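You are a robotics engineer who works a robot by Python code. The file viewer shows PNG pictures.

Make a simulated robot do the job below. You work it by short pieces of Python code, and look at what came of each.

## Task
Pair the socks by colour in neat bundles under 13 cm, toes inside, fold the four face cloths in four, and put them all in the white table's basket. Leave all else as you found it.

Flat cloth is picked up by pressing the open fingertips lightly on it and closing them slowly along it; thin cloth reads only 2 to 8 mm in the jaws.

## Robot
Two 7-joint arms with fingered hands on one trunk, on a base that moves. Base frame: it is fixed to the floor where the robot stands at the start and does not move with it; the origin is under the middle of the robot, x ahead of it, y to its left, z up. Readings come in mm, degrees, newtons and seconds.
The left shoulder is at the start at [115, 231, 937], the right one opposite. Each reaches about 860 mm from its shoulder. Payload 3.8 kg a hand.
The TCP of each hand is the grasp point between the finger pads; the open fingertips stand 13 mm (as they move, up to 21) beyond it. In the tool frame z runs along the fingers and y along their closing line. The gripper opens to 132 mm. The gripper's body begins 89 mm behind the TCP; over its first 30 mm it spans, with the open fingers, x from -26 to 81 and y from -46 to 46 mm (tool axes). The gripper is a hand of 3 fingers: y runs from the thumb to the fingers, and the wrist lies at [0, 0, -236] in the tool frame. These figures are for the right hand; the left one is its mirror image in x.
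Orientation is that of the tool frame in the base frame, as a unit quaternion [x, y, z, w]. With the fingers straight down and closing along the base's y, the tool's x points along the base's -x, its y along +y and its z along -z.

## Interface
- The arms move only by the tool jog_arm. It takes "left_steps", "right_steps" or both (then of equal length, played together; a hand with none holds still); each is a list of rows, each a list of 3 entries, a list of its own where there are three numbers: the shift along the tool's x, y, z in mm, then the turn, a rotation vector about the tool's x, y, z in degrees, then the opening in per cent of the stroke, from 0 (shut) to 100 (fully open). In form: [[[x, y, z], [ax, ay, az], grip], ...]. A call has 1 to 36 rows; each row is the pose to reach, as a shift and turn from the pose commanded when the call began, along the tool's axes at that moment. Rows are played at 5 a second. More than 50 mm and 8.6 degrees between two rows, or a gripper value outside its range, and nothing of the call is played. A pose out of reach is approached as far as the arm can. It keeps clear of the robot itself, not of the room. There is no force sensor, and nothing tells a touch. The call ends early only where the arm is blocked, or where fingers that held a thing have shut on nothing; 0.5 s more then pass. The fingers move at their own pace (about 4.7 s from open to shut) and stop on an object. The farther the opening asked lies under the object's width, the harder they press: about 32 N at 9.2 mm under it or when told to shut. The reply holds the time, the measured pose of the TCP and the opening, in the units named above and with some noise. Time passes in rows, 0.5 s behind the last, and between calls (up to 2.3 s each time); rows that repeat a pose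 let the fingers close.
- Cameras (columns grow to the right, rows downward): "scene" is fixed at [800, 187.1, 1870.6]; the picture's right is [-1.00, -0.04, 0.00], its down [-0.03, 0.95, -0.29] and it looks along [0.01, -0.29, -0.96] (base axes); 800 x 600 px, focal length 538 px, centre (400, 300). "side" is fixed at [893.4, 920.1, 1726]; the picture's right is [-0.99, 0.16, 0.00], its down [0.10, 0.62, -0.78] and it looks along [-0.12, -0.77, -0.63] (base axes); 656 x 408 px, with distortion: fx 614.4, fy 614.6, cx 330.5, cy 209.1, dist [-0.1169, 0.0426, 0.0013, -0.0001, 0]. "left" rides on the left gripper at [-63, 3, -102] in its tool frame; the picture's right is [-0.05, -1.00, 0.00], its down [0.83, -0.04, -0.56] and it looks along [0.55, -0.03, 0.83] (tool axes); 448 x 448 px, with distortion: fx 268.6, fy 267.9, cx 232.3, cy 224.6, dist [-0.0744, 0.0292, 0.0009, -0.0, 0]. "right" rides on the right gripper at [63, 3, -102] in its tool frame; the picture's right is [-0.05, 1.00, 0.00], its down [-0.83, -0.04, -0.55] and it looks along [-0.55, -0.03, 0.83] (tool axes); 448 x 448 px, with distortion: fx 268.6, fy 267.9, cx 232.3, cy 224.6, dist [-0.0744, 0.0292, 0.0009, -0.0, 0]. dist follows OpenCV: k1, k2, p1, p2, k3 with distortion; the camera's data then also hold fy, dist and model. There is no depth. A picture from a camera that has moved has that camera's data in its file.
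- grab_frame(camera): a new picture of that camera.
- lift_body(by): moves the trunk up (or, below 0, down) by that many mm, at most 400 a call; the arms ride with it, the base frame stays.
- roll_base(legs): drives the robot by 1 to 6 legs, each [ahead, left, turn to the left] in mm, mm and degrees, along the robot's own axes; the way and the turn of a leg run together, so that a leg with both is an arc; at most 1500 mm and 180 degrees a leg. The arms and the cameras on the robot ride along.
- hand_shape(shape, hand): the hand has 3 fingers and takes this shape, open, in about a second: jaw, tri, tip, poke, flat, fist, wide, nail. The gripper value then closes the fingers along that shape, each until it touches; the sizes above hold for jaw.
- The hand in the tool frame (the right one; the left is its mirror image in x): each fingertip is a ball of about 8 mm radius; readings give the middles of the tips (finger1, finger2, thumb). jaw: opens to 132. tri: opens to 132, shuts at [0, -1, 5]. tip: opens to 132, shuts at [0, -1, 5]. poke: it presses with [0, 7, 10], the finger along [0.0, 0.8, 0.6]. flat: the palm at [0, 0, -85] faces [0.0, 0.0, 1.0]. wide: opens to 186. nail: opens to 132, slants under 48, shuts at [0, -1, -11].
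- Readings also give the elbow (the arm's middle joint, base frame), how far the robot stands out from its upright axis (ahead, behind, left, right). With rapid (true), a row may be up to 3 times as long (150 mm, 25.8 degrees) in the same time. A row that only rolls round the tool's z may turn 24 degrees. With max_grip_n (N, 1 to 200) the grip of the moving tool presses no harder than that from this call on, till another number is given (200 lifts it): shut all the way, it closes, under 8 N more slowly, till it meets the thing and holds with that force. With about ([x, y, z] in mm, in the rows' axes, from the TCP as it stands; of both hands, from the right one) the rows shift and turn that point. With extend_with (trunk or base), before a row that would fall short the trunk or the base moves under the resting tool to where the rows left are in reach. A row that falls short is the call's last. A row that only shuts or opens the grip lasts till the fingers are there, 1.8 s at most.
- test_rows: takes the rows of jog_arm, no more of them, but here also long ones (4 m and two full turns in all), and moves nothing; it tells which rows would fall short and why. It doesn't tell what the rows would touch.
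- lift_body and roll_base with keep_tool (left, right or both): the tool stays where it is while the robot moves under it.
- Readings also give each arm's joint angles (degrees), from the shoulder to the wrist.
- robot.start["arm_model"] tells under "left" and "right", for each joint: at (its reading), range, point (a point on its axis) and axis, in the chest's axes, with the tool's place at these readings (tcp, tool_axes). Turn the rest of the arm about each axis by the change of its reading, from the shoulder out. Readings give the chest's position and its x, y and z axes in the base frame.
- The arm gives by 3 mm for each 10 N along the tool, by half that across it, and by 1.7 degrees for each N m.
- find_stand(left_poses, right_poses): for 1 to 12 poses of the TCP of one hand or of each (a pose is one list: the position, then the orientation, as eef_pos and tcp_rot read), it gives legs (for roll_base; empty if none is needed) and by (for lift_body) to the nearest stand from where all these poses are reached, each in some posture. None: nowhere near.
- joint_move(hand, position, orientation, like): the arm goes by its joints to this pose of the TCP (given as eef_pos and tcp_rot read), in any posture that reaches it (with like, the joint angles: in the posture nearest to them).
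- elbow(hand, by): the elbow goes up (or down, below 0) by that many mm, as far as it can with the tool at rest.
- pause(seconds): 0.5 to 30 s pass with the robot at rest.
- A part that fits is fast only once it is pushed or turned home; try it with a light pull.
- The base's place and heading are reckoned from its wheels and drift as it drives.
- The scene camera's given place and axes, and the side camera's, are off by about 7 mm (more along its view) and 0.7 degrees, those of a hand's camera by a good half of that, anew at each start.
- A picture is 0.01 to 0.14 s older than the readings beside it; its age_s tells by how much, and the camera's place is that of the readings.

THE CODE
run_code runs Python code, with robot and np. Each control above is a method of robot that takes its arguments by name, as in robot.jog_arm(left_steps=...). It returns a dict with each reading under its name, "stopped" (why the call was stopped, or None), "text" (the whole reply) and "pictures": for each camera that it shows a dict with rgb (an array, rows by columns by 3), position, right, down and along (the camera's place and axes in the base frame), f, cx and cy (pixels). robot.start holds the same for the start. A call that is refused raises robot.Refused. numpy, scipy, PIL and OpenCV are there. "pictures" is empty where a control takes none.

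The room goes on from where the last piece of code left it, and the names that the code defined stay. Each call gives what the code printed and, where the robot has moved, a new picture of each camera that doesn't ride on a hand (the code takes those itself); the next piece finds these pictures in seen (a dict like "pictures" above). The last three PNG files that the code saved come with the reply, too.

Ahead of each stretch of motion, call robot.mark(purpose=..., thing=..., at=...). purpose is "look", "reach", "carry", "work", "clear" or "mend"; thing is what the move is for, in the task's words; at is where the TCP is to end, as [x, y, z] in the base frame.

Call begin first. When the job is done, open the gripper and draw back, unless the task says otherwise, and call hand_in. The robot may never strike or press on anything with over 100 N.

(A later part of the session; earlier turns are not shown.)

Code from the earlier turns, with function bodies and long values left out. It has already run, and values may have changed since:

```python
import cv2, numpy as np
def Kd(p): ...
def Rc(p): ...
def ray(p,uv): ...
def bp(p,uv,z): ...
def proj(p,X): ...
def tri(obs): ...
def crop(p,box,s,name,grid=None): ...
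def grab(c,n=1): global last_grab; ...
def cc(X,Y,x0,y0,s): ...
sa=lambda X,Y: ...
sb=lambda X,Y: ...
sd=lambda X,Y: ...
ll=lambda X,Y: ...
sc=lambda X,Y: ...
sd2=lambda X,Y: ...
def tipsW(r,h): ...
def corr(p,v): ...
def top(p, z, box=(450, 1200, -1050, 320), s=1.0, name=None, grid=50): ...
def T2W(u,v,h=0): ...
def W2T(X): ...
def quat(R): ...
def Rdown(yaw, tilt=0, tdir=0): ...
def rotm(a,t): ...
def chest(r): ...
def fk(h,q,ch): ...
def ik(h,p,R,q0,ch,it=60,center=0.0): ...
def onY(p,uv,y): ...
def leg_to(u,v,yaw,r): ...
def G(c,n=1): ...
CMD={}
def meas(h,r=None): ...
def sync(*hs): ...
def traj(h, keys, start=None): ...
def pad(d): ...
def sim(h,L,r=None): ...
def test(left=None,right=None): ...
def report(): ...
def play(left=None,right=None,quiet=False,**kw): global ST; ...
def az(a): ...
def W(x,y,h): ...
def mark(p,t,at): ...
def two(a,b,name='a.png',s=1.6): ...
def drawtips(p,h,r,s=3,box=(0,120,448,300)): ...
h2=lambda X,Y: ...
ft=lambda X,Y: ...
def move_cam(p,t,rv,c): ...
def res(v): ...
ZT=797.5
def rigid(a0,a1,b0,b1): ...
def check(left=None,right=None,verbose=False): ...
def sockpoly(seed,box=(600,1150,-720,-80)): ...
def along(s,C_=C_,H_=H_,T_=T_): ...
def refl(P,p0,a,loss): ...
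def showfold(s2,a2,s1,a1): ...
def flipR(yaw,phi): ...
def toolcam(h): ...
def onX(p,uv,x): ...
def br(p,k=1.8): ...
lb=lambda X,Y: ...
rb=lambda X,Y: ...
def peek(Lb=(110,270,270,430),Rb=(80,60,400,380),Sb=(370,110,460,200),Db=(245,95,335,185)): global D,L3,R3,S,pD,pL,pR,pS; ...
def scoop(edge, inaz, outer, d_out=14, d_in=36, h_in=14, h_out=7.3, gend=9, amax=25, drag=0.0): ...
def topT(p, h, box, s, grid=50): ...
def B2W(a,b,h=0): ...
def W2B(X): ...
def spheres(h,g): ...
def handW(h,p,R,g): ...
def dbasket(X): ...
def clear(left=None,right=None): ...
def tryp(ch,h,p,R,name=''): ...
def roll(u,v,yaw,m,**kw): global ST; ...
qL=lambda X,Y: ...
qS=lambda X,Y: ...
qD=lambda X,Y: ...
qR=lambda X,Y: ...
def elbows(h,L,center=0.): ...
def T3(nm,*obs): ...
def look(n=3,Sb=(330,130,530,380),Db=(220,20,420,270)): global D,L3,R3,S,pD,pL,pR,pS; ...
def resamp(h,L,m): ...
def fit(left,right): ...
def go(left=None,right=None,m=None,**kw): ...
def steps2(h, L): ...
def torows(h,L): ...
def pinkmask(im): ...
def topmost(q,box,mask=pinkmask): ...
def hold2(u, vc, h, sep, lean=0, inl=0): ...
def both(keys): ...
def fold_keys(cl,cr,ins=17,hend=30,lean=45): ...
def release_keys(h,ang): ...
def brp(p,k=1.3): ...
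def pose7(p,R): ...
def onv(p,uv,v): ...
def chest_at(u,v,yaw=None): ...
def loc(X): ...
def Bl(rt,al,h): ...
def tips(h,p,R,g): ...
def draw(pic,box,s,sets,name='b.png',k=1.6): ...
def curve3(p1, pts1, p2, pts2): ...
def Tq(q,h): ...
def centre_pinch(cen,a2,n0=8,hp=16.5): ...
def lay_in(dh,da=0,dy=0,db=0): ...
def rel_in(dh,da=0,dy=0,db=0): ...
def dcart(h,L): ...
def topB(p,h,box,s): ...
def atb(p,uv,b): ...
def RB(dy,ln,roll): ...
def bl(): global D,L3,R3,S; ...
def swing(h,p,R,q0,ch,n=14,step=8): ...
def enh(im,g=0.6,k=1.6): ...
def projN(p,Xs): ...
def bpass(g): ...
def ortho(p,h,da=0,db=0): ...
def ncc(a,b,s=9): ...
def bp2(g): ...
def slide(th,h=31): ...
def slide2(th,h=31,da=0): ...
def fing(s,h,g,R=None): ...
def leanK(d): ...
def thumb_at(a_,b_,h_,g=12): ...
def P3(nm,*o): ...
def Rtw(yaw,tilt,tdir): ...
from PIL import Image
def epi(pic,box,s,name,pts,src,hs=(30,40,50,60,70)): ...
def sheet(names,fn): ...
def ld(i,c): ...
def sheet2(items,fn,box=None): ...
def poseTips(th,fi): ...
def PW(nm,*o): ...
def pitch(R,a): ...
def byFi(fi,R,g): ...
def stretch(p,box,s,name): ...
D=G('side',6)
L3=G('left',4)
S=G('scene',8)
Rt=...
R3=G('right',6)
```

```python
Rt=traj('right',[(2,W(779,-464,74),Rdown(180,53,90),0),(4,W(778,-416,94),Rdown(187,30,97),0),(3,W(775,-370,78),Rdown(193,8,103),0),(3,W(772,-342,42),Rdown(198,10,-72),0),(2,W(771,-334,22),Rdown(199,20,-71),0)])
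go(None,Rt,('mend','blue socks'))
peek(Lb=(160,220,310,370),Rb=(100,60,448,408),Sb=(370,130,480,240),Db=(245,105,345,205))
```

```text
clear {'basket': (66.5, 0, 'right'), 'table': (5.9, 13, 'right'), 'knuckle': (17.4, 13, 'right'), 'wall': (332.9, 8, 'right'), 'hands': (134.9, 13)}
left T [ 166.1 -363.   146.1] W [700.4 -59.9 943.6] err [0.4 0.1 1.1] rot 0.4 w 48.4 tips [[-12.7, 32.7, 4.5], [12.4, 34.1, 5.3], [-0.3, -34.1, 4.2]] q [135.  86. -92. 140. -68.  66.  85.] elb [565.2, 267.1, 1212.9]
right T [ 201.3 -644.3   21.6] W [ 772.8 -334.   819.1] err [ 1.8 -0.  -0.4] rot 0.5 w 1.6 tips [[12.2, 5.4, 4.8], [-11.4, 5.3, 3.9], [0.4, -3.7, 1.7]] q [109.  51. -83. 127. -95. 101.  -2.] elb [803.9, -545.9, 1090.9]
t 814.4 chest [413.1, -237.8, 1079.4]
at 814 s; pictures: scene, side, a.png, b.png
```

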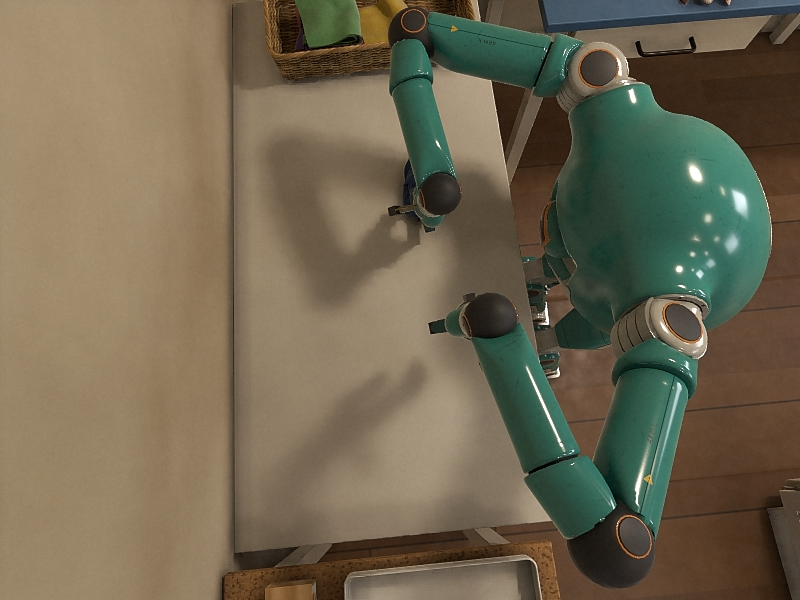

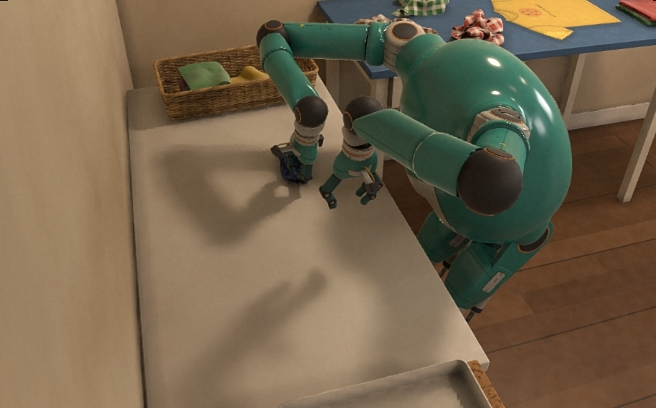

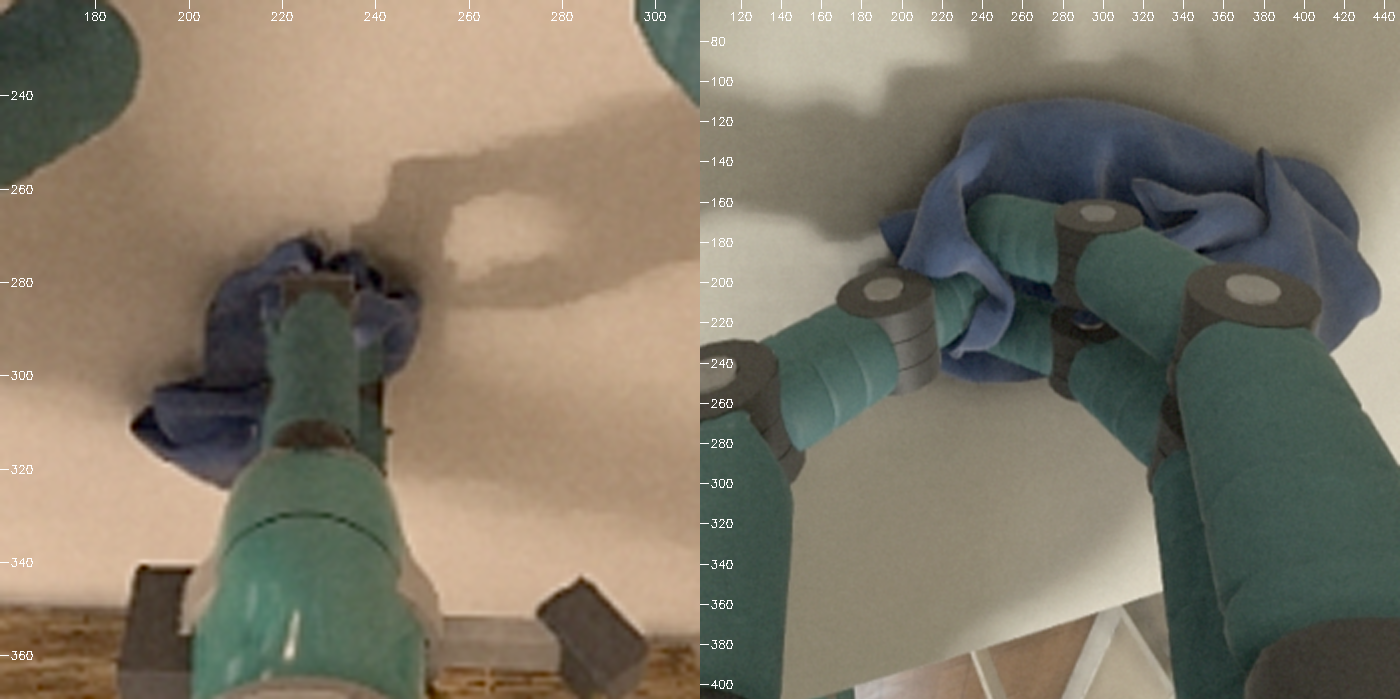

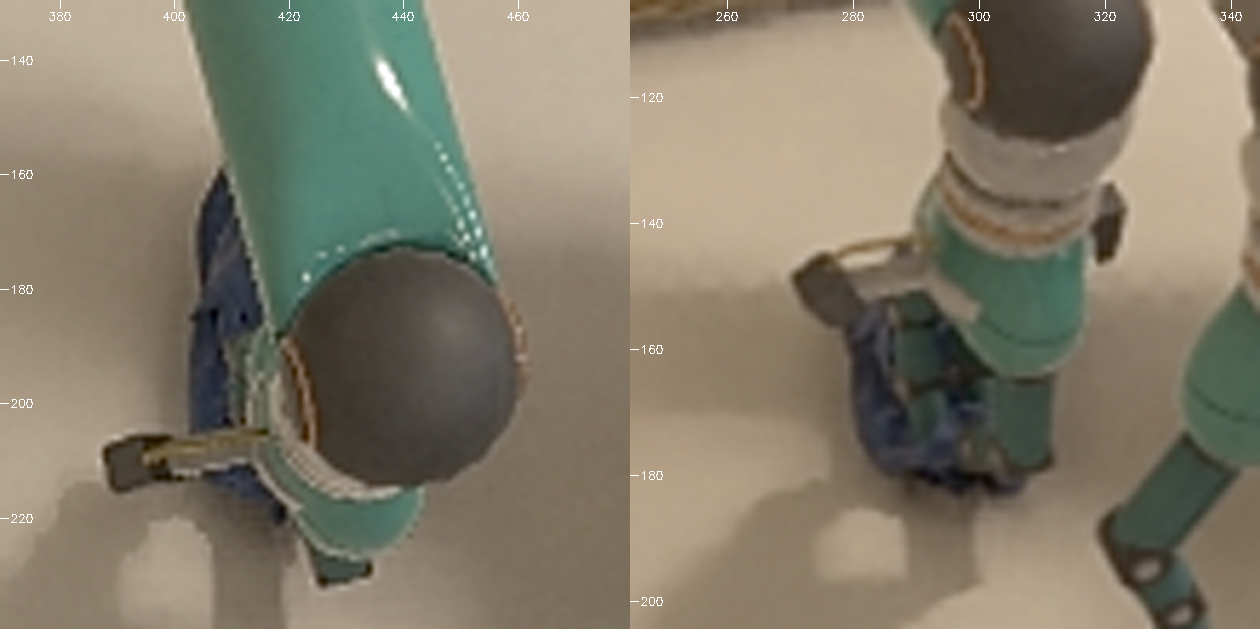

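```python
p0,R0_=CMD['right']
fi0=p0+R0_@np.array([0,8,5.3])
Rt=[]
for i,g in enumerate((6,12,18,24,30)):
    Rr=Rdown(199,20-3*i,-71); Rt.append((byFi(fi0+np.array([0,0,.6*i]),Rr,max(g-5,0)),Rr,float(g)))
Rt+=traj('right',[(3,Rt[-1][0]+np.array([0,-2,42]),Rdown(203,5,-71),36),(6,W(788,-385,108),Rdown(248),54)],start=Rt[-1])
go(None,Rt,('mend','blue socks'),max_grip_n=10)
peek(Lb=(160,220,310,370),Rb=(60,0,420,360),Sb=(370,130,480,240),Db=(245,105,345,205)); RU4=G('right',6)
q=dict(RU4); q['rgb']=enh(RU4['rgb'].astype(float),0.65,1.6); top(q,ZT+14,(690,860,-530,-270),4.4,'d.png',20);
```

```text
clear {'basket': (284.5, 13, 'right'), 'table': (5.2, 1, 'right'), 'knuckle': (17.0, 0, 'right'), 'wall': (339.4, 4, 'right'), 'hands': (134.5, 0)}
left T [ 166.  -363.1  145.9] W [700.4 -60.  943.4] err [0.4 0.  0.9] rot 0.4 w 48.4 tips [[-12.7, 32.7, 4.5], [12.4, 34.1, 5.3], [-0.3, -34.1, 4.2]] q [135.  86. -92. 140. -68.  66.  85.] elb [564.9, 267.0, 1213.9]
right T [ 210.8 -697.   107.5] W [ 789.2 -384.9  905. ] err [ 1.2  0.1 -0.5] rot 0.3 w 53.0 tips [[12.2, 34.2, 5.9], [-12.2, 34.7, 5.6], [0.1, -36.0, 3.7]] q [107.  80. -67. 131. -79.  89. -74.] elb [728.0, -678.0, 1139.1]
t 818.1 chest [412.7, -238.1, 1080.8]
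at 818 s; pictures: scene, side, a.png, b.png, d.png
```

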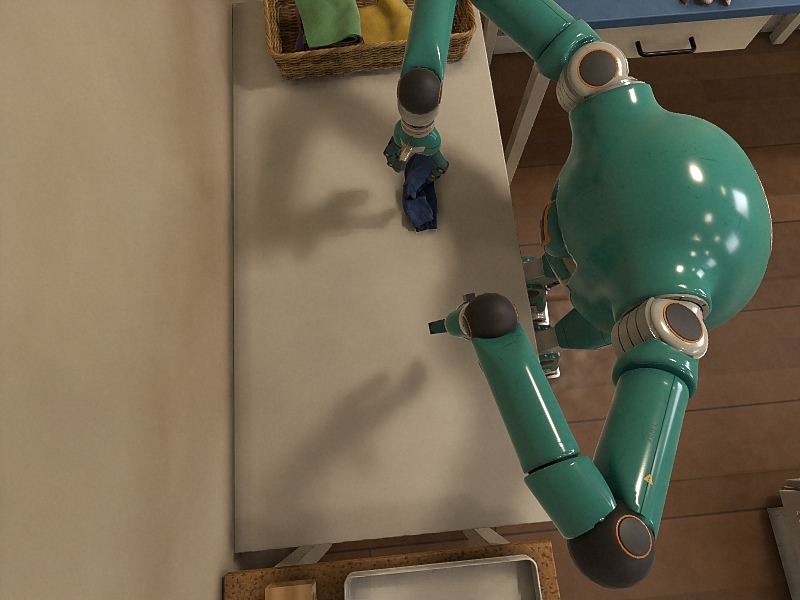

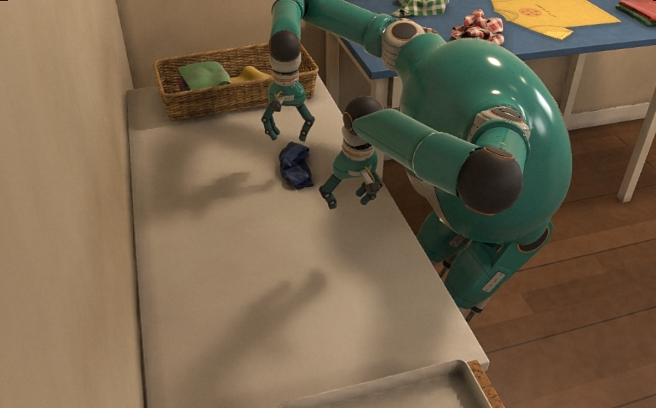

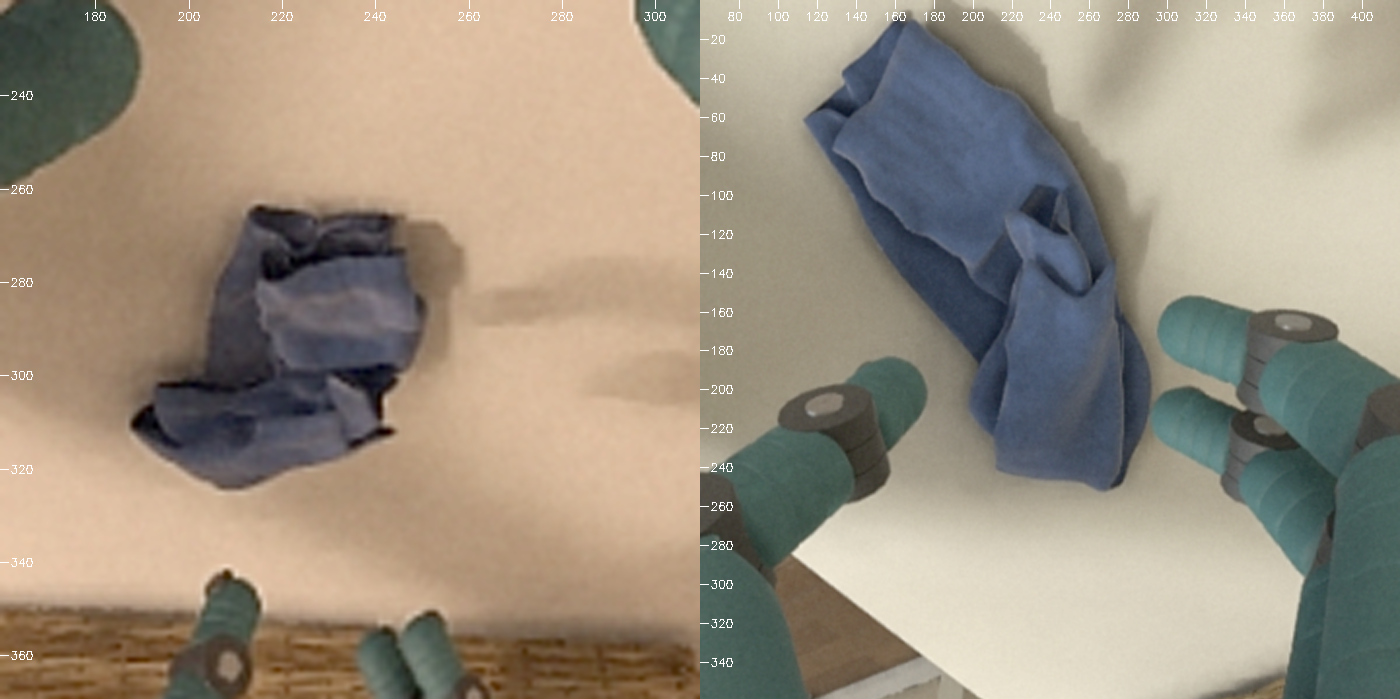

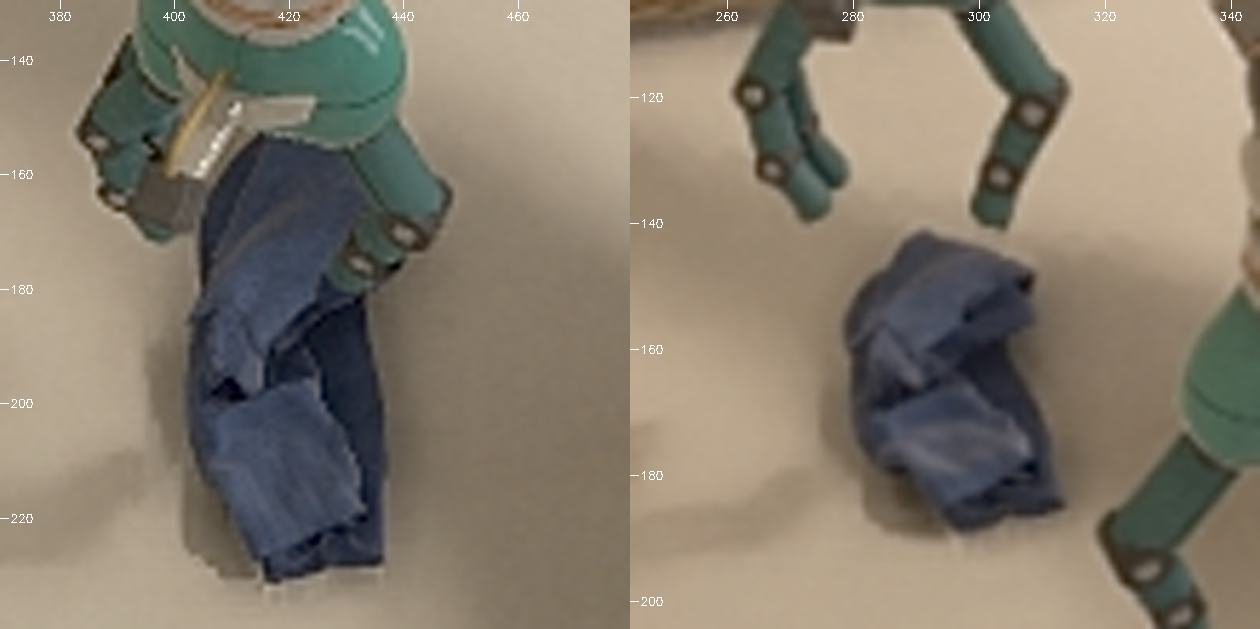

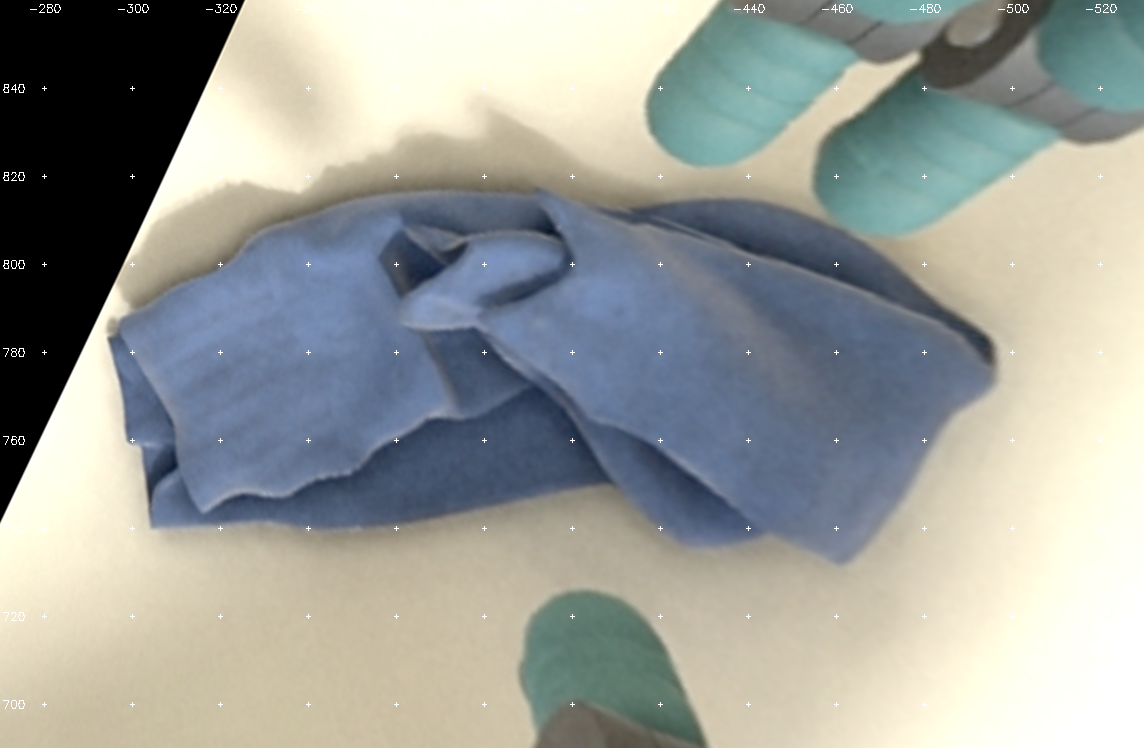

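```python
S=G('scene',12); D=G('side',12)
PW('outer horn far',(RU4,pR(1113,262)),(S,pS(191,319)),(L3,pL(396,433)))
PW('inner horn near',(RU4,pR(1008,215)),(S,pS(258,398)),(D,pD(922,388)))
PW('inner horn far',(RU4,pR(1058,192)),(S,pS(213,392)))
PW('inner leg kink',(RU4,pR(972,280)),(S,pS(316,381)),(D,pD(968,385)))
PW('inner rim near',(RU4,pR(833,150)),(S,pS(364,510)),(D,pD(1030,458)))
PW('inner rim far',(RU4,pR(905,20)),(S,pS(262,558)))
PW('outer rim near',(RU4,pR(804,121)),(S,pS(383,565)),(D,pD(1063,505)))
pts=[pR(1003,300),pR(995,345),pR(975,390),pR(1118,320),pR(1018,245),pR(1095,210)]
epi(S,(398,160,442,215),18,'a.png',pts,RU4,hs=(10,20,30,40))
epi(D,(274,140,316,185),22,'b.png',pts,RU4,hs=(10,20,30,40))
im=crop(enh(RU4['rgb'].astype(float),0.65,1.7),(170,70,320,260),5.5,'d.png',10)
for k,uv in enumerate(pts): cv2.circle(im,(int((uv[0]-170+.5)*5.5),int((uv[1]-70+.5)*5.5)),4,[(255,0,0),(0,255,0),(255,255,0),(0,255,255),(255,0,255),(255,128,0)][k],-1)
Image.fromarray(im).save('d.png')
```

```text
outer horn far [ 815. -386.] 37 [0.8, 0.8, 0.4]
inner horn near [ 789. -359.] 30 [0.6, 0.2, 0.3]
inner horn far [ 807. -358.] 34 [0.8, 0.8]
inner leg kink [ 767. -374.] 18 [1.6, 1.4, 1.6]
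inner rim near [ 748. -317.] 22 [1.8, 0.8, 2.4]
inner rim far [ 786. -297.] 20 [0.1, 0.1]
outer rim near [ 739. -303.] 7 [1.4, 1.0, 0.6]
at 818 s; pictures: a.png, b.png, d.png
```

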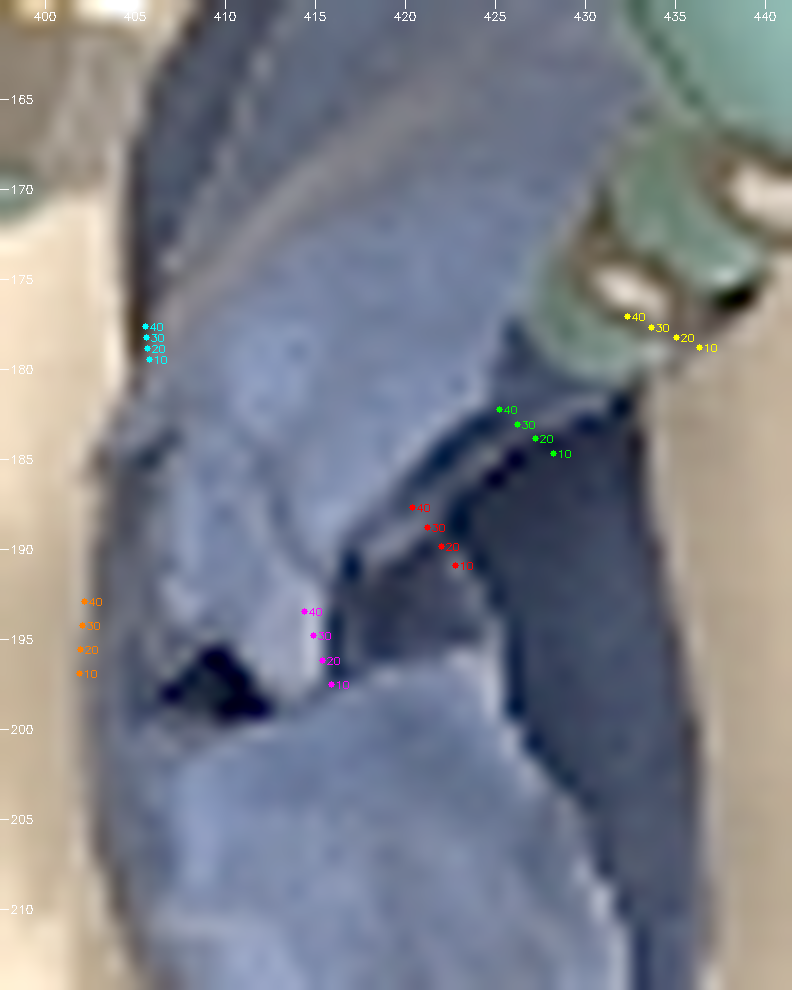

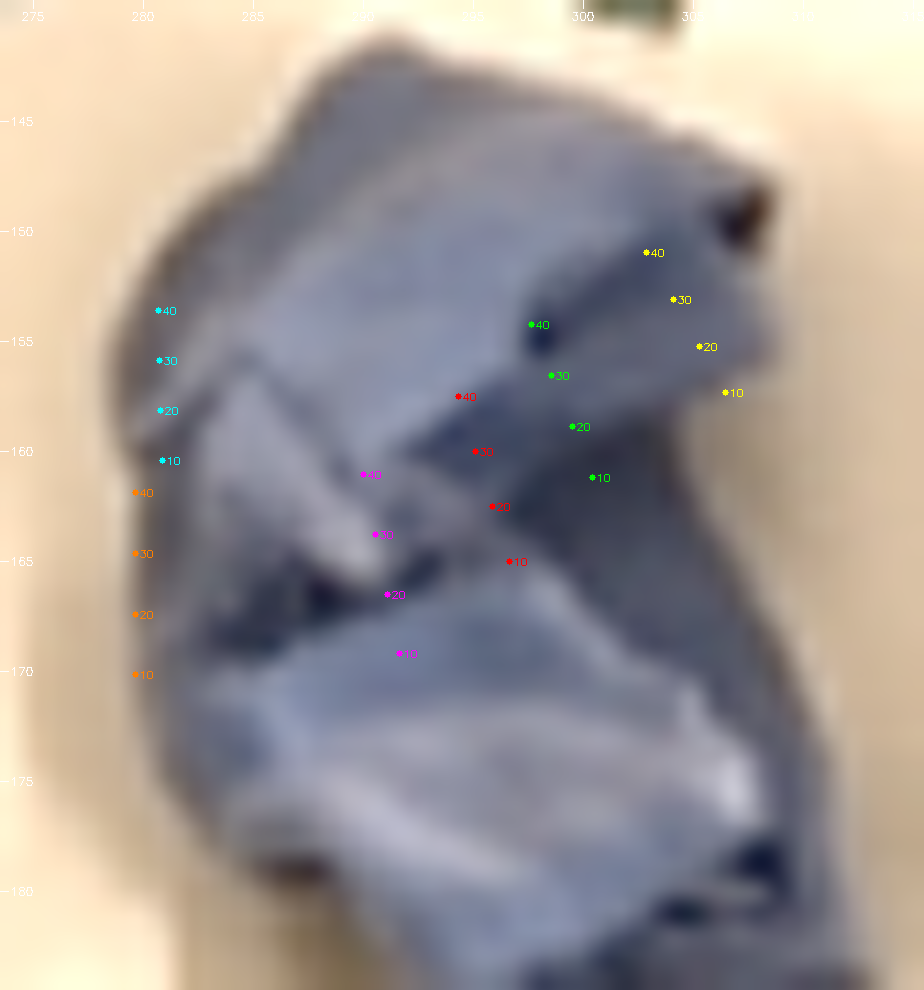

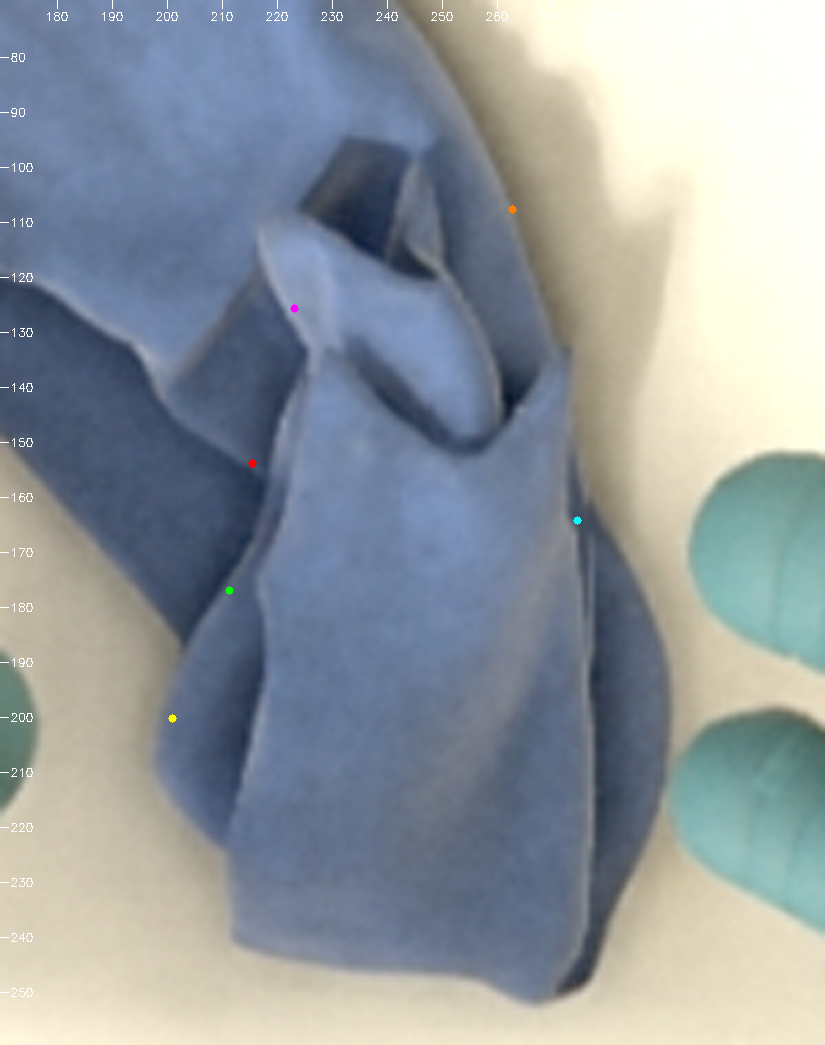

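```python
Rk=Rdown(248); pk=W(794,-391,33.5)
print([(x-[0,0,ZT]).round() for x in tips('right',pk,Rk,50)])
Rt=traj('right',[(3,W(793,-390,62),Rk,50),(2,pk,Rk,50),(9,pk,Rk,0),(1,None,None,0),(2,W(785,-389,40),Rdown(256),0),(3,W(771,-385,32),Rdown(272),0)])
go(None,Rt,('mend','blue socks'))
peek(Lb=(160,220,310,370),Rb=(60,0,420,360),Sb=(370,130,480,240),Db=(245,105,345,205)); RU5=G('right',4)
q=dict(RU5); q['rgb']=enh(RU5['rgb'].astype(float),0.65,1.7); top(q,ZT+14,(690,860,-530,-270),4.4,'d.png',20);
```

```text
[array([ 829., -392.,   28.]), array([ 820., -414.,   28.]), array([ 763., -378.,   29.])]
clear {'basket': (273.1, 3, 'right'), 'table': (19.0, 19, 'right'), 'knuckle': (37.0, 19, 'right'), 'wall': (340.8, 4, 'right'), 'hands': (231.9, 19)}
left T [ 166.1 -363.   145.9] W [700.5 -59.9 943.4] err [0.5 0.1 0.9] rot 0.4 w 48.4 tips [[-12.7, 32.7, 4.5], [12.4, 34.1, 5.3], [-0.3, -34.1, 4.2]] q [135.  86. -92. 140. -68.  66.  85.] elb [565.0, 267.0, 1212.0]
right T [ 193.6 -694.7   31.5] W [ 771.9 -384.9  829. ] err [ 0.9  0.1 -0.5] rot 0.3 w 11.8 tips [[11.6, 10.2, 3.7], [-12.4, 10.9, 3.8], [-0.6, -9.5, 1.8]] q [ 98.  78. -72. 135. -91.  83. -94.] elb [731.8, -679.8, 1103.0]
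t 823.4 chest [413.2, -237.8, 1079.0]
at 823 s; pictures: scene, side, a.png, b.png, d.png
```

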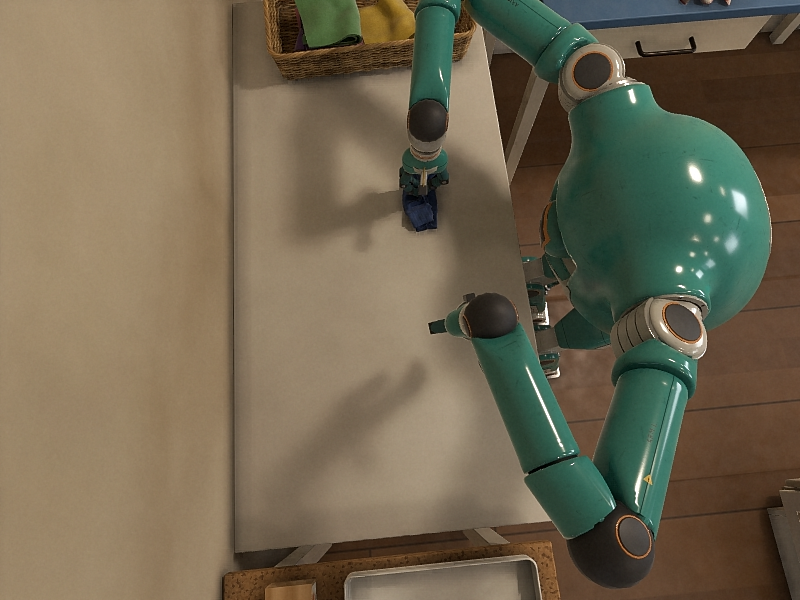

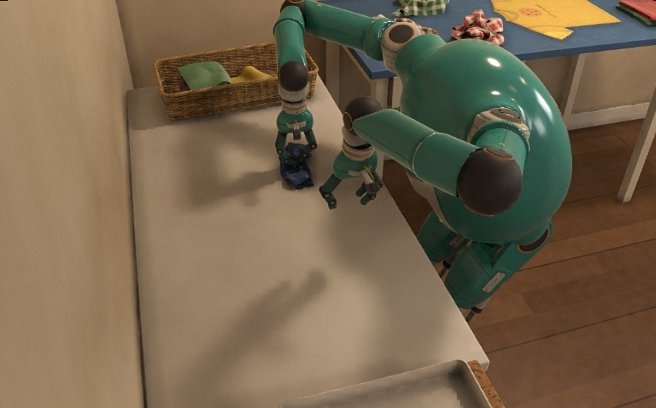

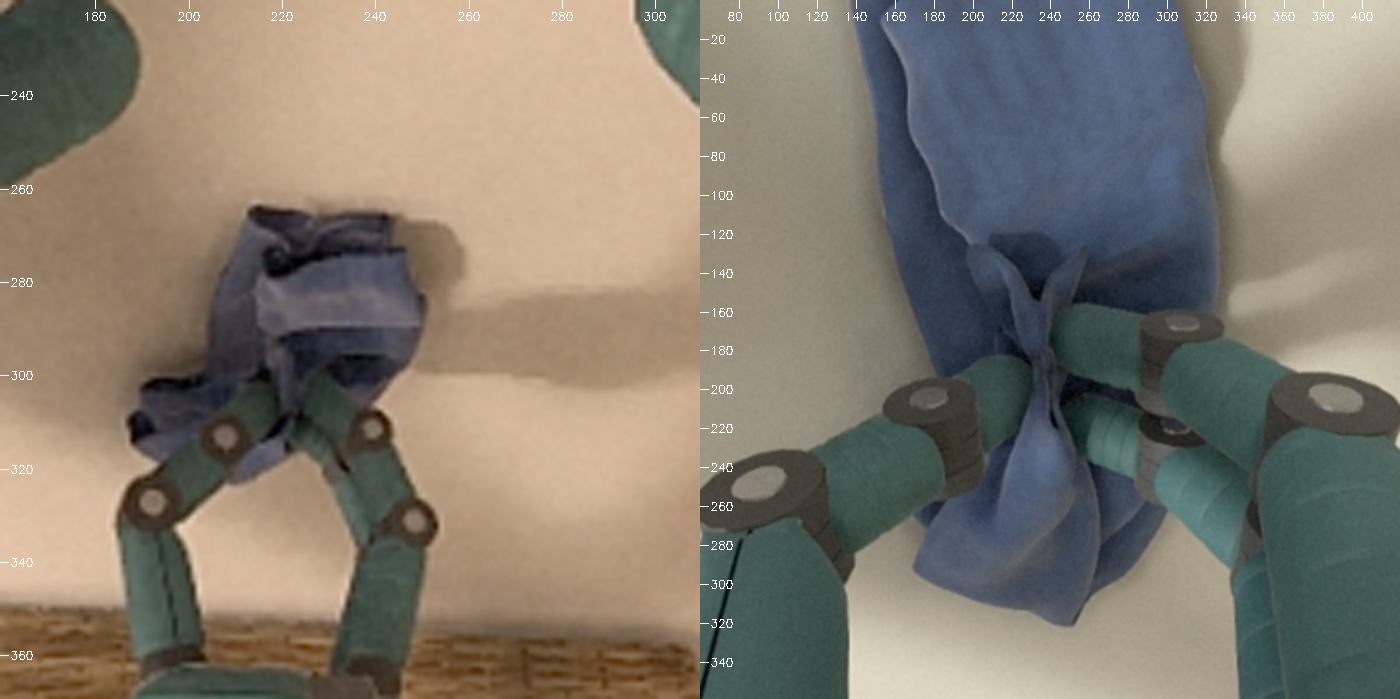

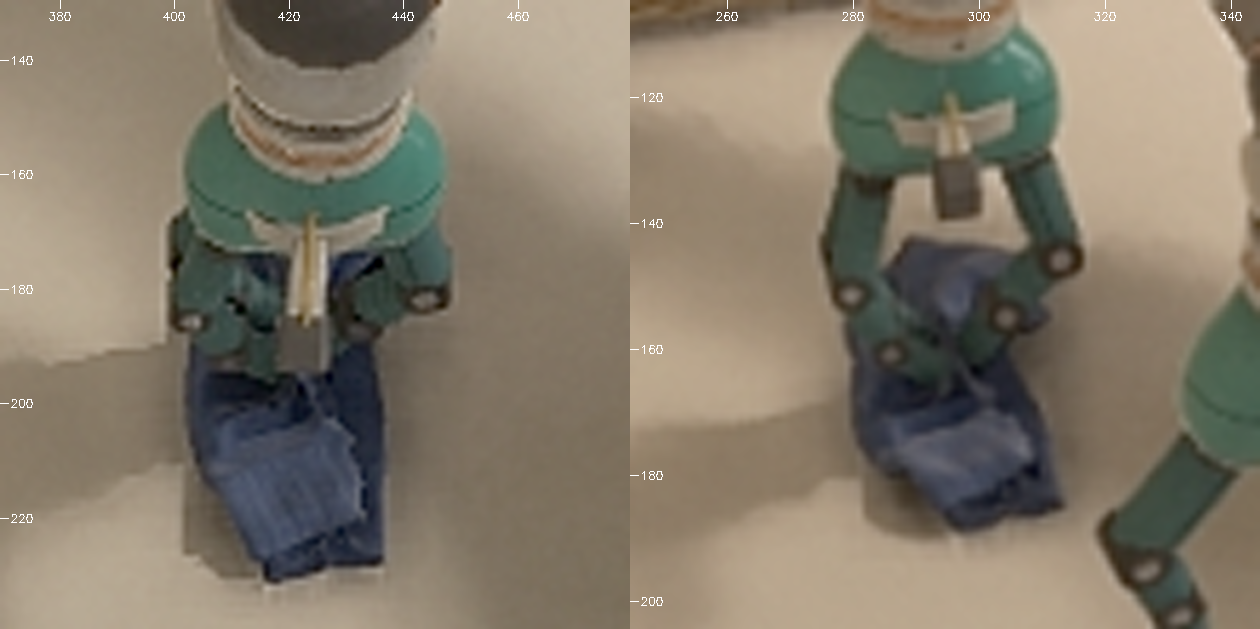

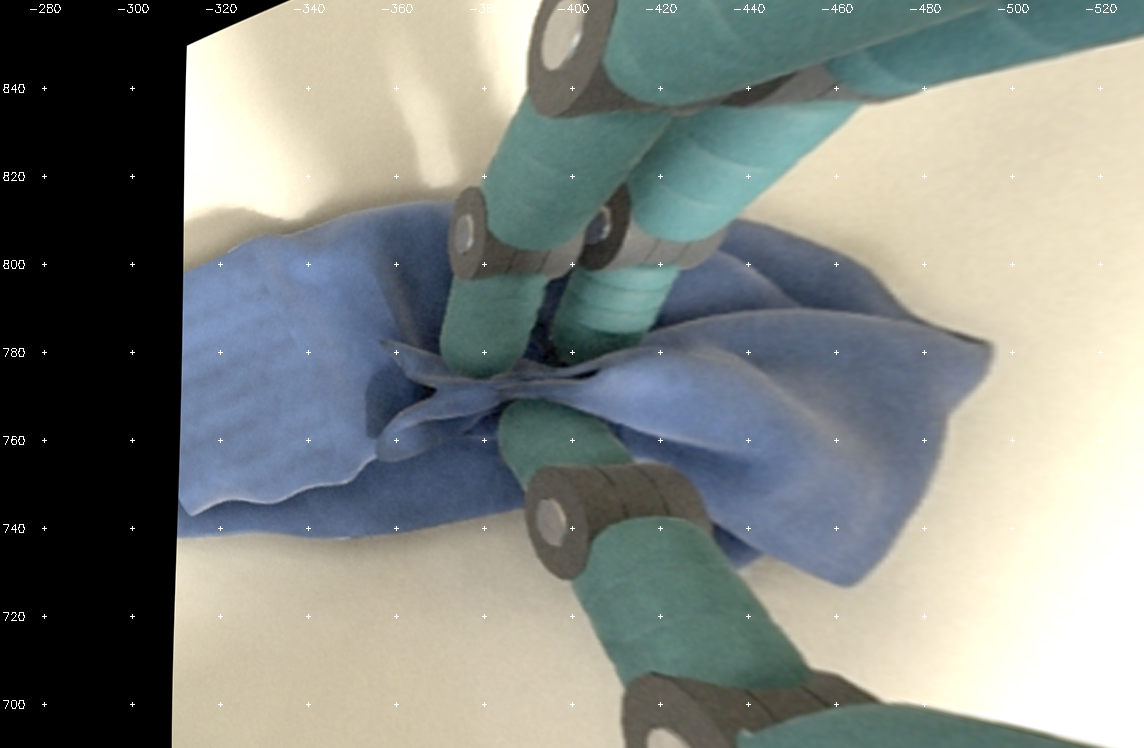

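```python
Rr=Rdown(274); fi0=W(770,-383,28)+Rr@np.array([0,5+8,5.3])
Rt=[(W(770,-384,29),Rr,0.)]
for i,g in enumerate((15,20,25,29,29)):
    Rt.append((byFi(fi0+np.array([.6*i,0,0]),Rr,max(g-4,10)),Rr,float(g)))
Rt+=traj('right',[(3,Rt[-1][0]+np.array([0,2,44]),Rr,34),(9,W(764,-335,112),Rdown(198,4,-72),38)],start=Rt[-1])
go(None,Rt,('clear','blue socks'))
peek(Lb=(160,220,310,370),Rb=(100,0,448,348),Sb=(370,130,480,240),Db=(245,105,345,205)); RU6=G('right',6)
q=dict(RU6); q['rgb']=enh(RU6['rgb'].astype(float),0.65,1.6); top(q,ZT+14,(690,860,-530,-270),4.4,'d.png',20);
```

```text
clear {'basket': (281.5, 0, 'right'), 'table': (15.0, 1, 'right'), 'knuckle': (33.0, 1, 'right'), 'wall': (342.4, 17, 'right'), 'hands': (197.3, 17)}
left T [ 166.2 -363.2  145.9] W [700.6 -60.  943.4] err [0.6 0.  0.9] rot 0.4 w 48.4 tips [[-12.7, 32.7, 4.5], [12.4, 34.1, 5.3], [-0.3, -34.1, 4.2]] q [135.  86. -92. 140. -68.  66.  85.] elb [565.0, 267.0, 1212.0]
right T [ 193.  -643.8  111.5] W [ 764.5 -334.6  909. ] err [ 0.5  0.4 -0.5] rot 0.1 w 37.6 tips [[12.1, 26.3, 4.8], [-12.2, 26.6, 5.3], [-0.1, -27.7, 4.6]] q [115.  68. -72. 131. -78.  92. -11.] elb [769.0, -618.2, 1147.9]
t 827.5 chest [413.6, -237.6, 1078.0]
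at 827 s; pictures: scene, side, a.png, b.png, d.png
```

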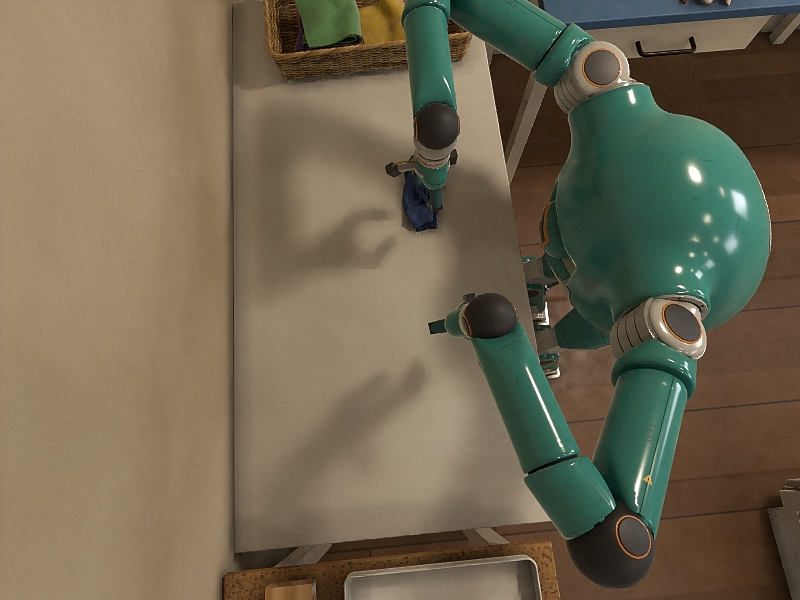

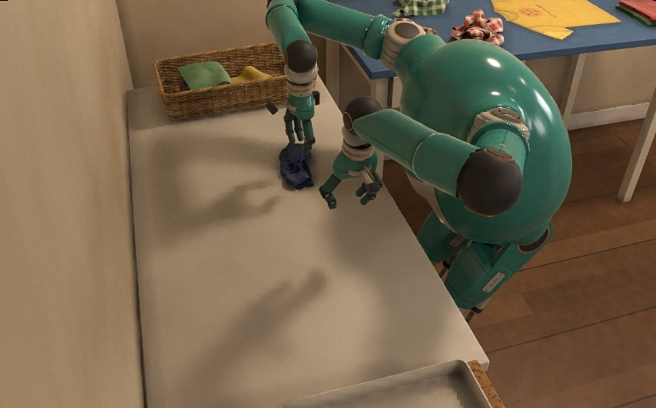

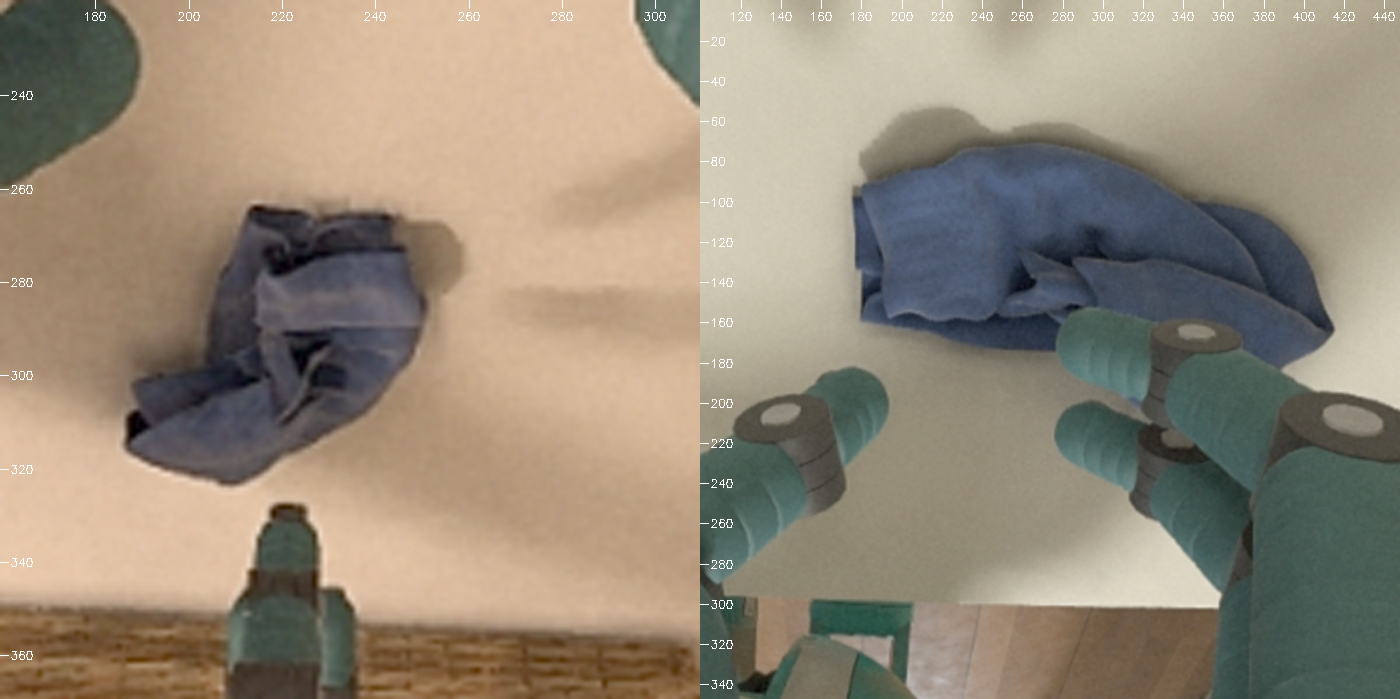

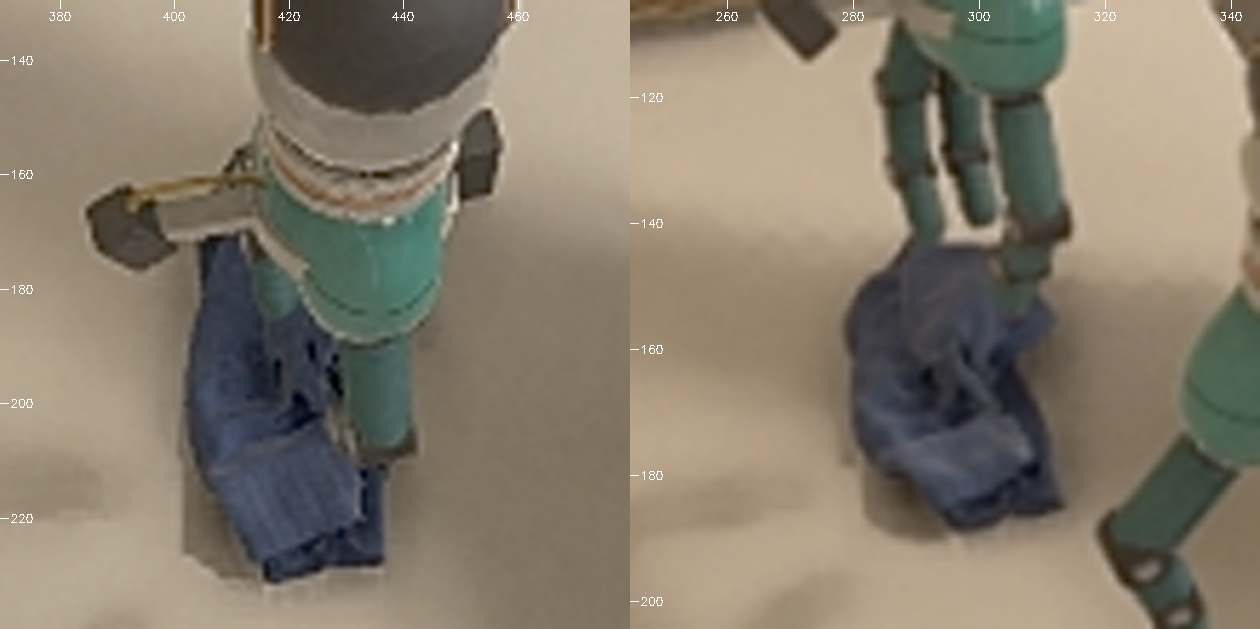

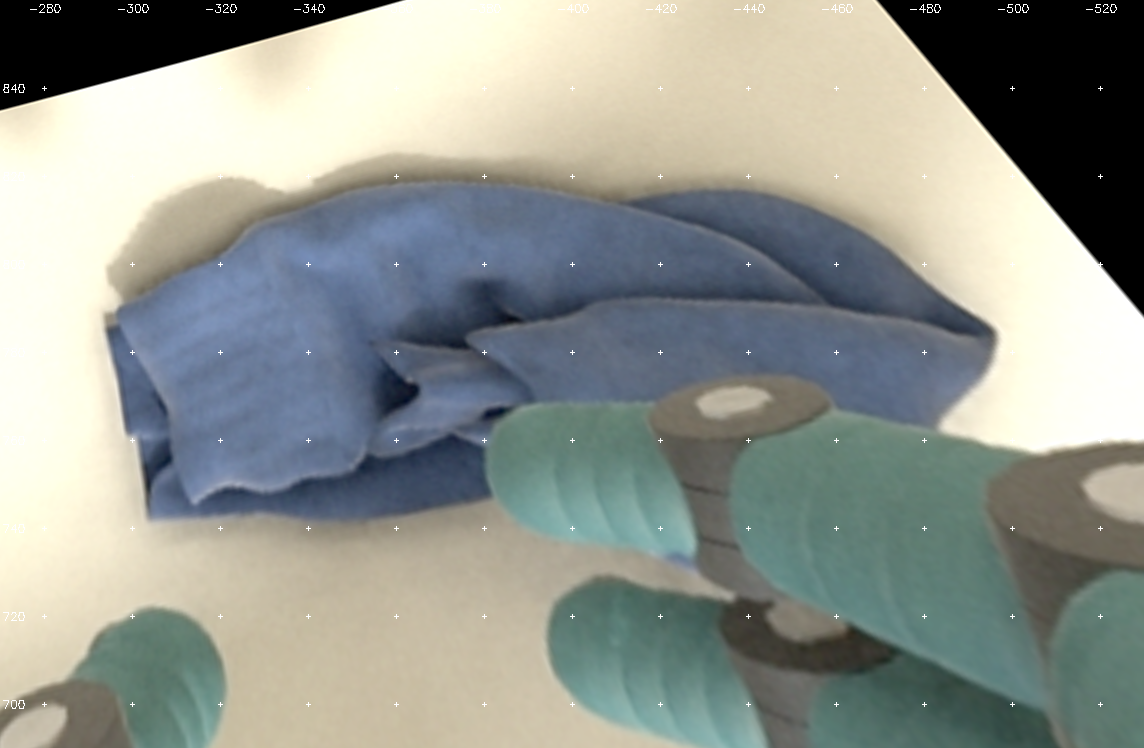

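```python
SC=scoop(W(764,-299,0),-77,'thumb',d_out=14,d_in=38,h_in=16,h_out=7.5)
p0,R0_,g0=SC[0]; print(p0-[0,0,ZT],g0,len(SC),[(x-[0,0,ZT]).round() for x in tips('right',p0,R0_,g0)])
Rt=traj('right',[(3,p0+np.array([0,-2,42]),R0_,g0),(2,p0+np.array([0,0,10]),R0_,g0),(2,p0,R0_,g0)])+SC
Rt+=traj('right',[(4,W(774,-340,46),Rdown(191,6,-78),0)],start=SC[-1])
go(None,Rt,('reach','blue socks'),max_grip_n=20)
peek(Lb=(160,220,310,370),Rb=(100,60,420,380),Sb=(370,140,480,250),Db=(245,105,345,205))
```

```text
[ 766.6 -310.1   15.9] 36.190131903421914 11 [array([ 784., -333.,   15.]), array([ 761., -339.,   15.]), array([ 761., -285.,    8.])]
clear {'basket': (329.7, 21, 'right'), 'table': (-1.2, 7, 'right'), 'knuckle': (10.8, 13, 'right'), 'wall': (332.1, 21, 'right'), 'hands': (126.7, 17)}
left T [ 166.3 -362.9  145.8] W [700.6 -59.7 943.3] err [0.6 0.3 0.8] rot 0.3 w 48.4 tips [[-12.7, 32.7, 4.5], [12.4, 34.1, 5.3], [-0.3, -34.1, 4.2]] q [136.  86. -91. 140. -68.  66.  85.] elb [564.0, 267.1, 1211.0]
right T [ 203.7 -650.9   45.5] W [ 776.  -340.2  843. ] err [ 2.  -0.2 -0.5] rot 0.5 w 5.4 tips [[11.8, 6.5, 4.2], [-12.1, 6.7, 3.9], [-0.6, -5.2, 0.6]] q [110.  65. -78. 130. -89.  89.  -4.] elb [778.0, -612.0, 1114.9]
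t 832.8 chest [413.8, -237.6, 1077.2]
at 833 s; pictures: scene, side, a.png, b.png
```

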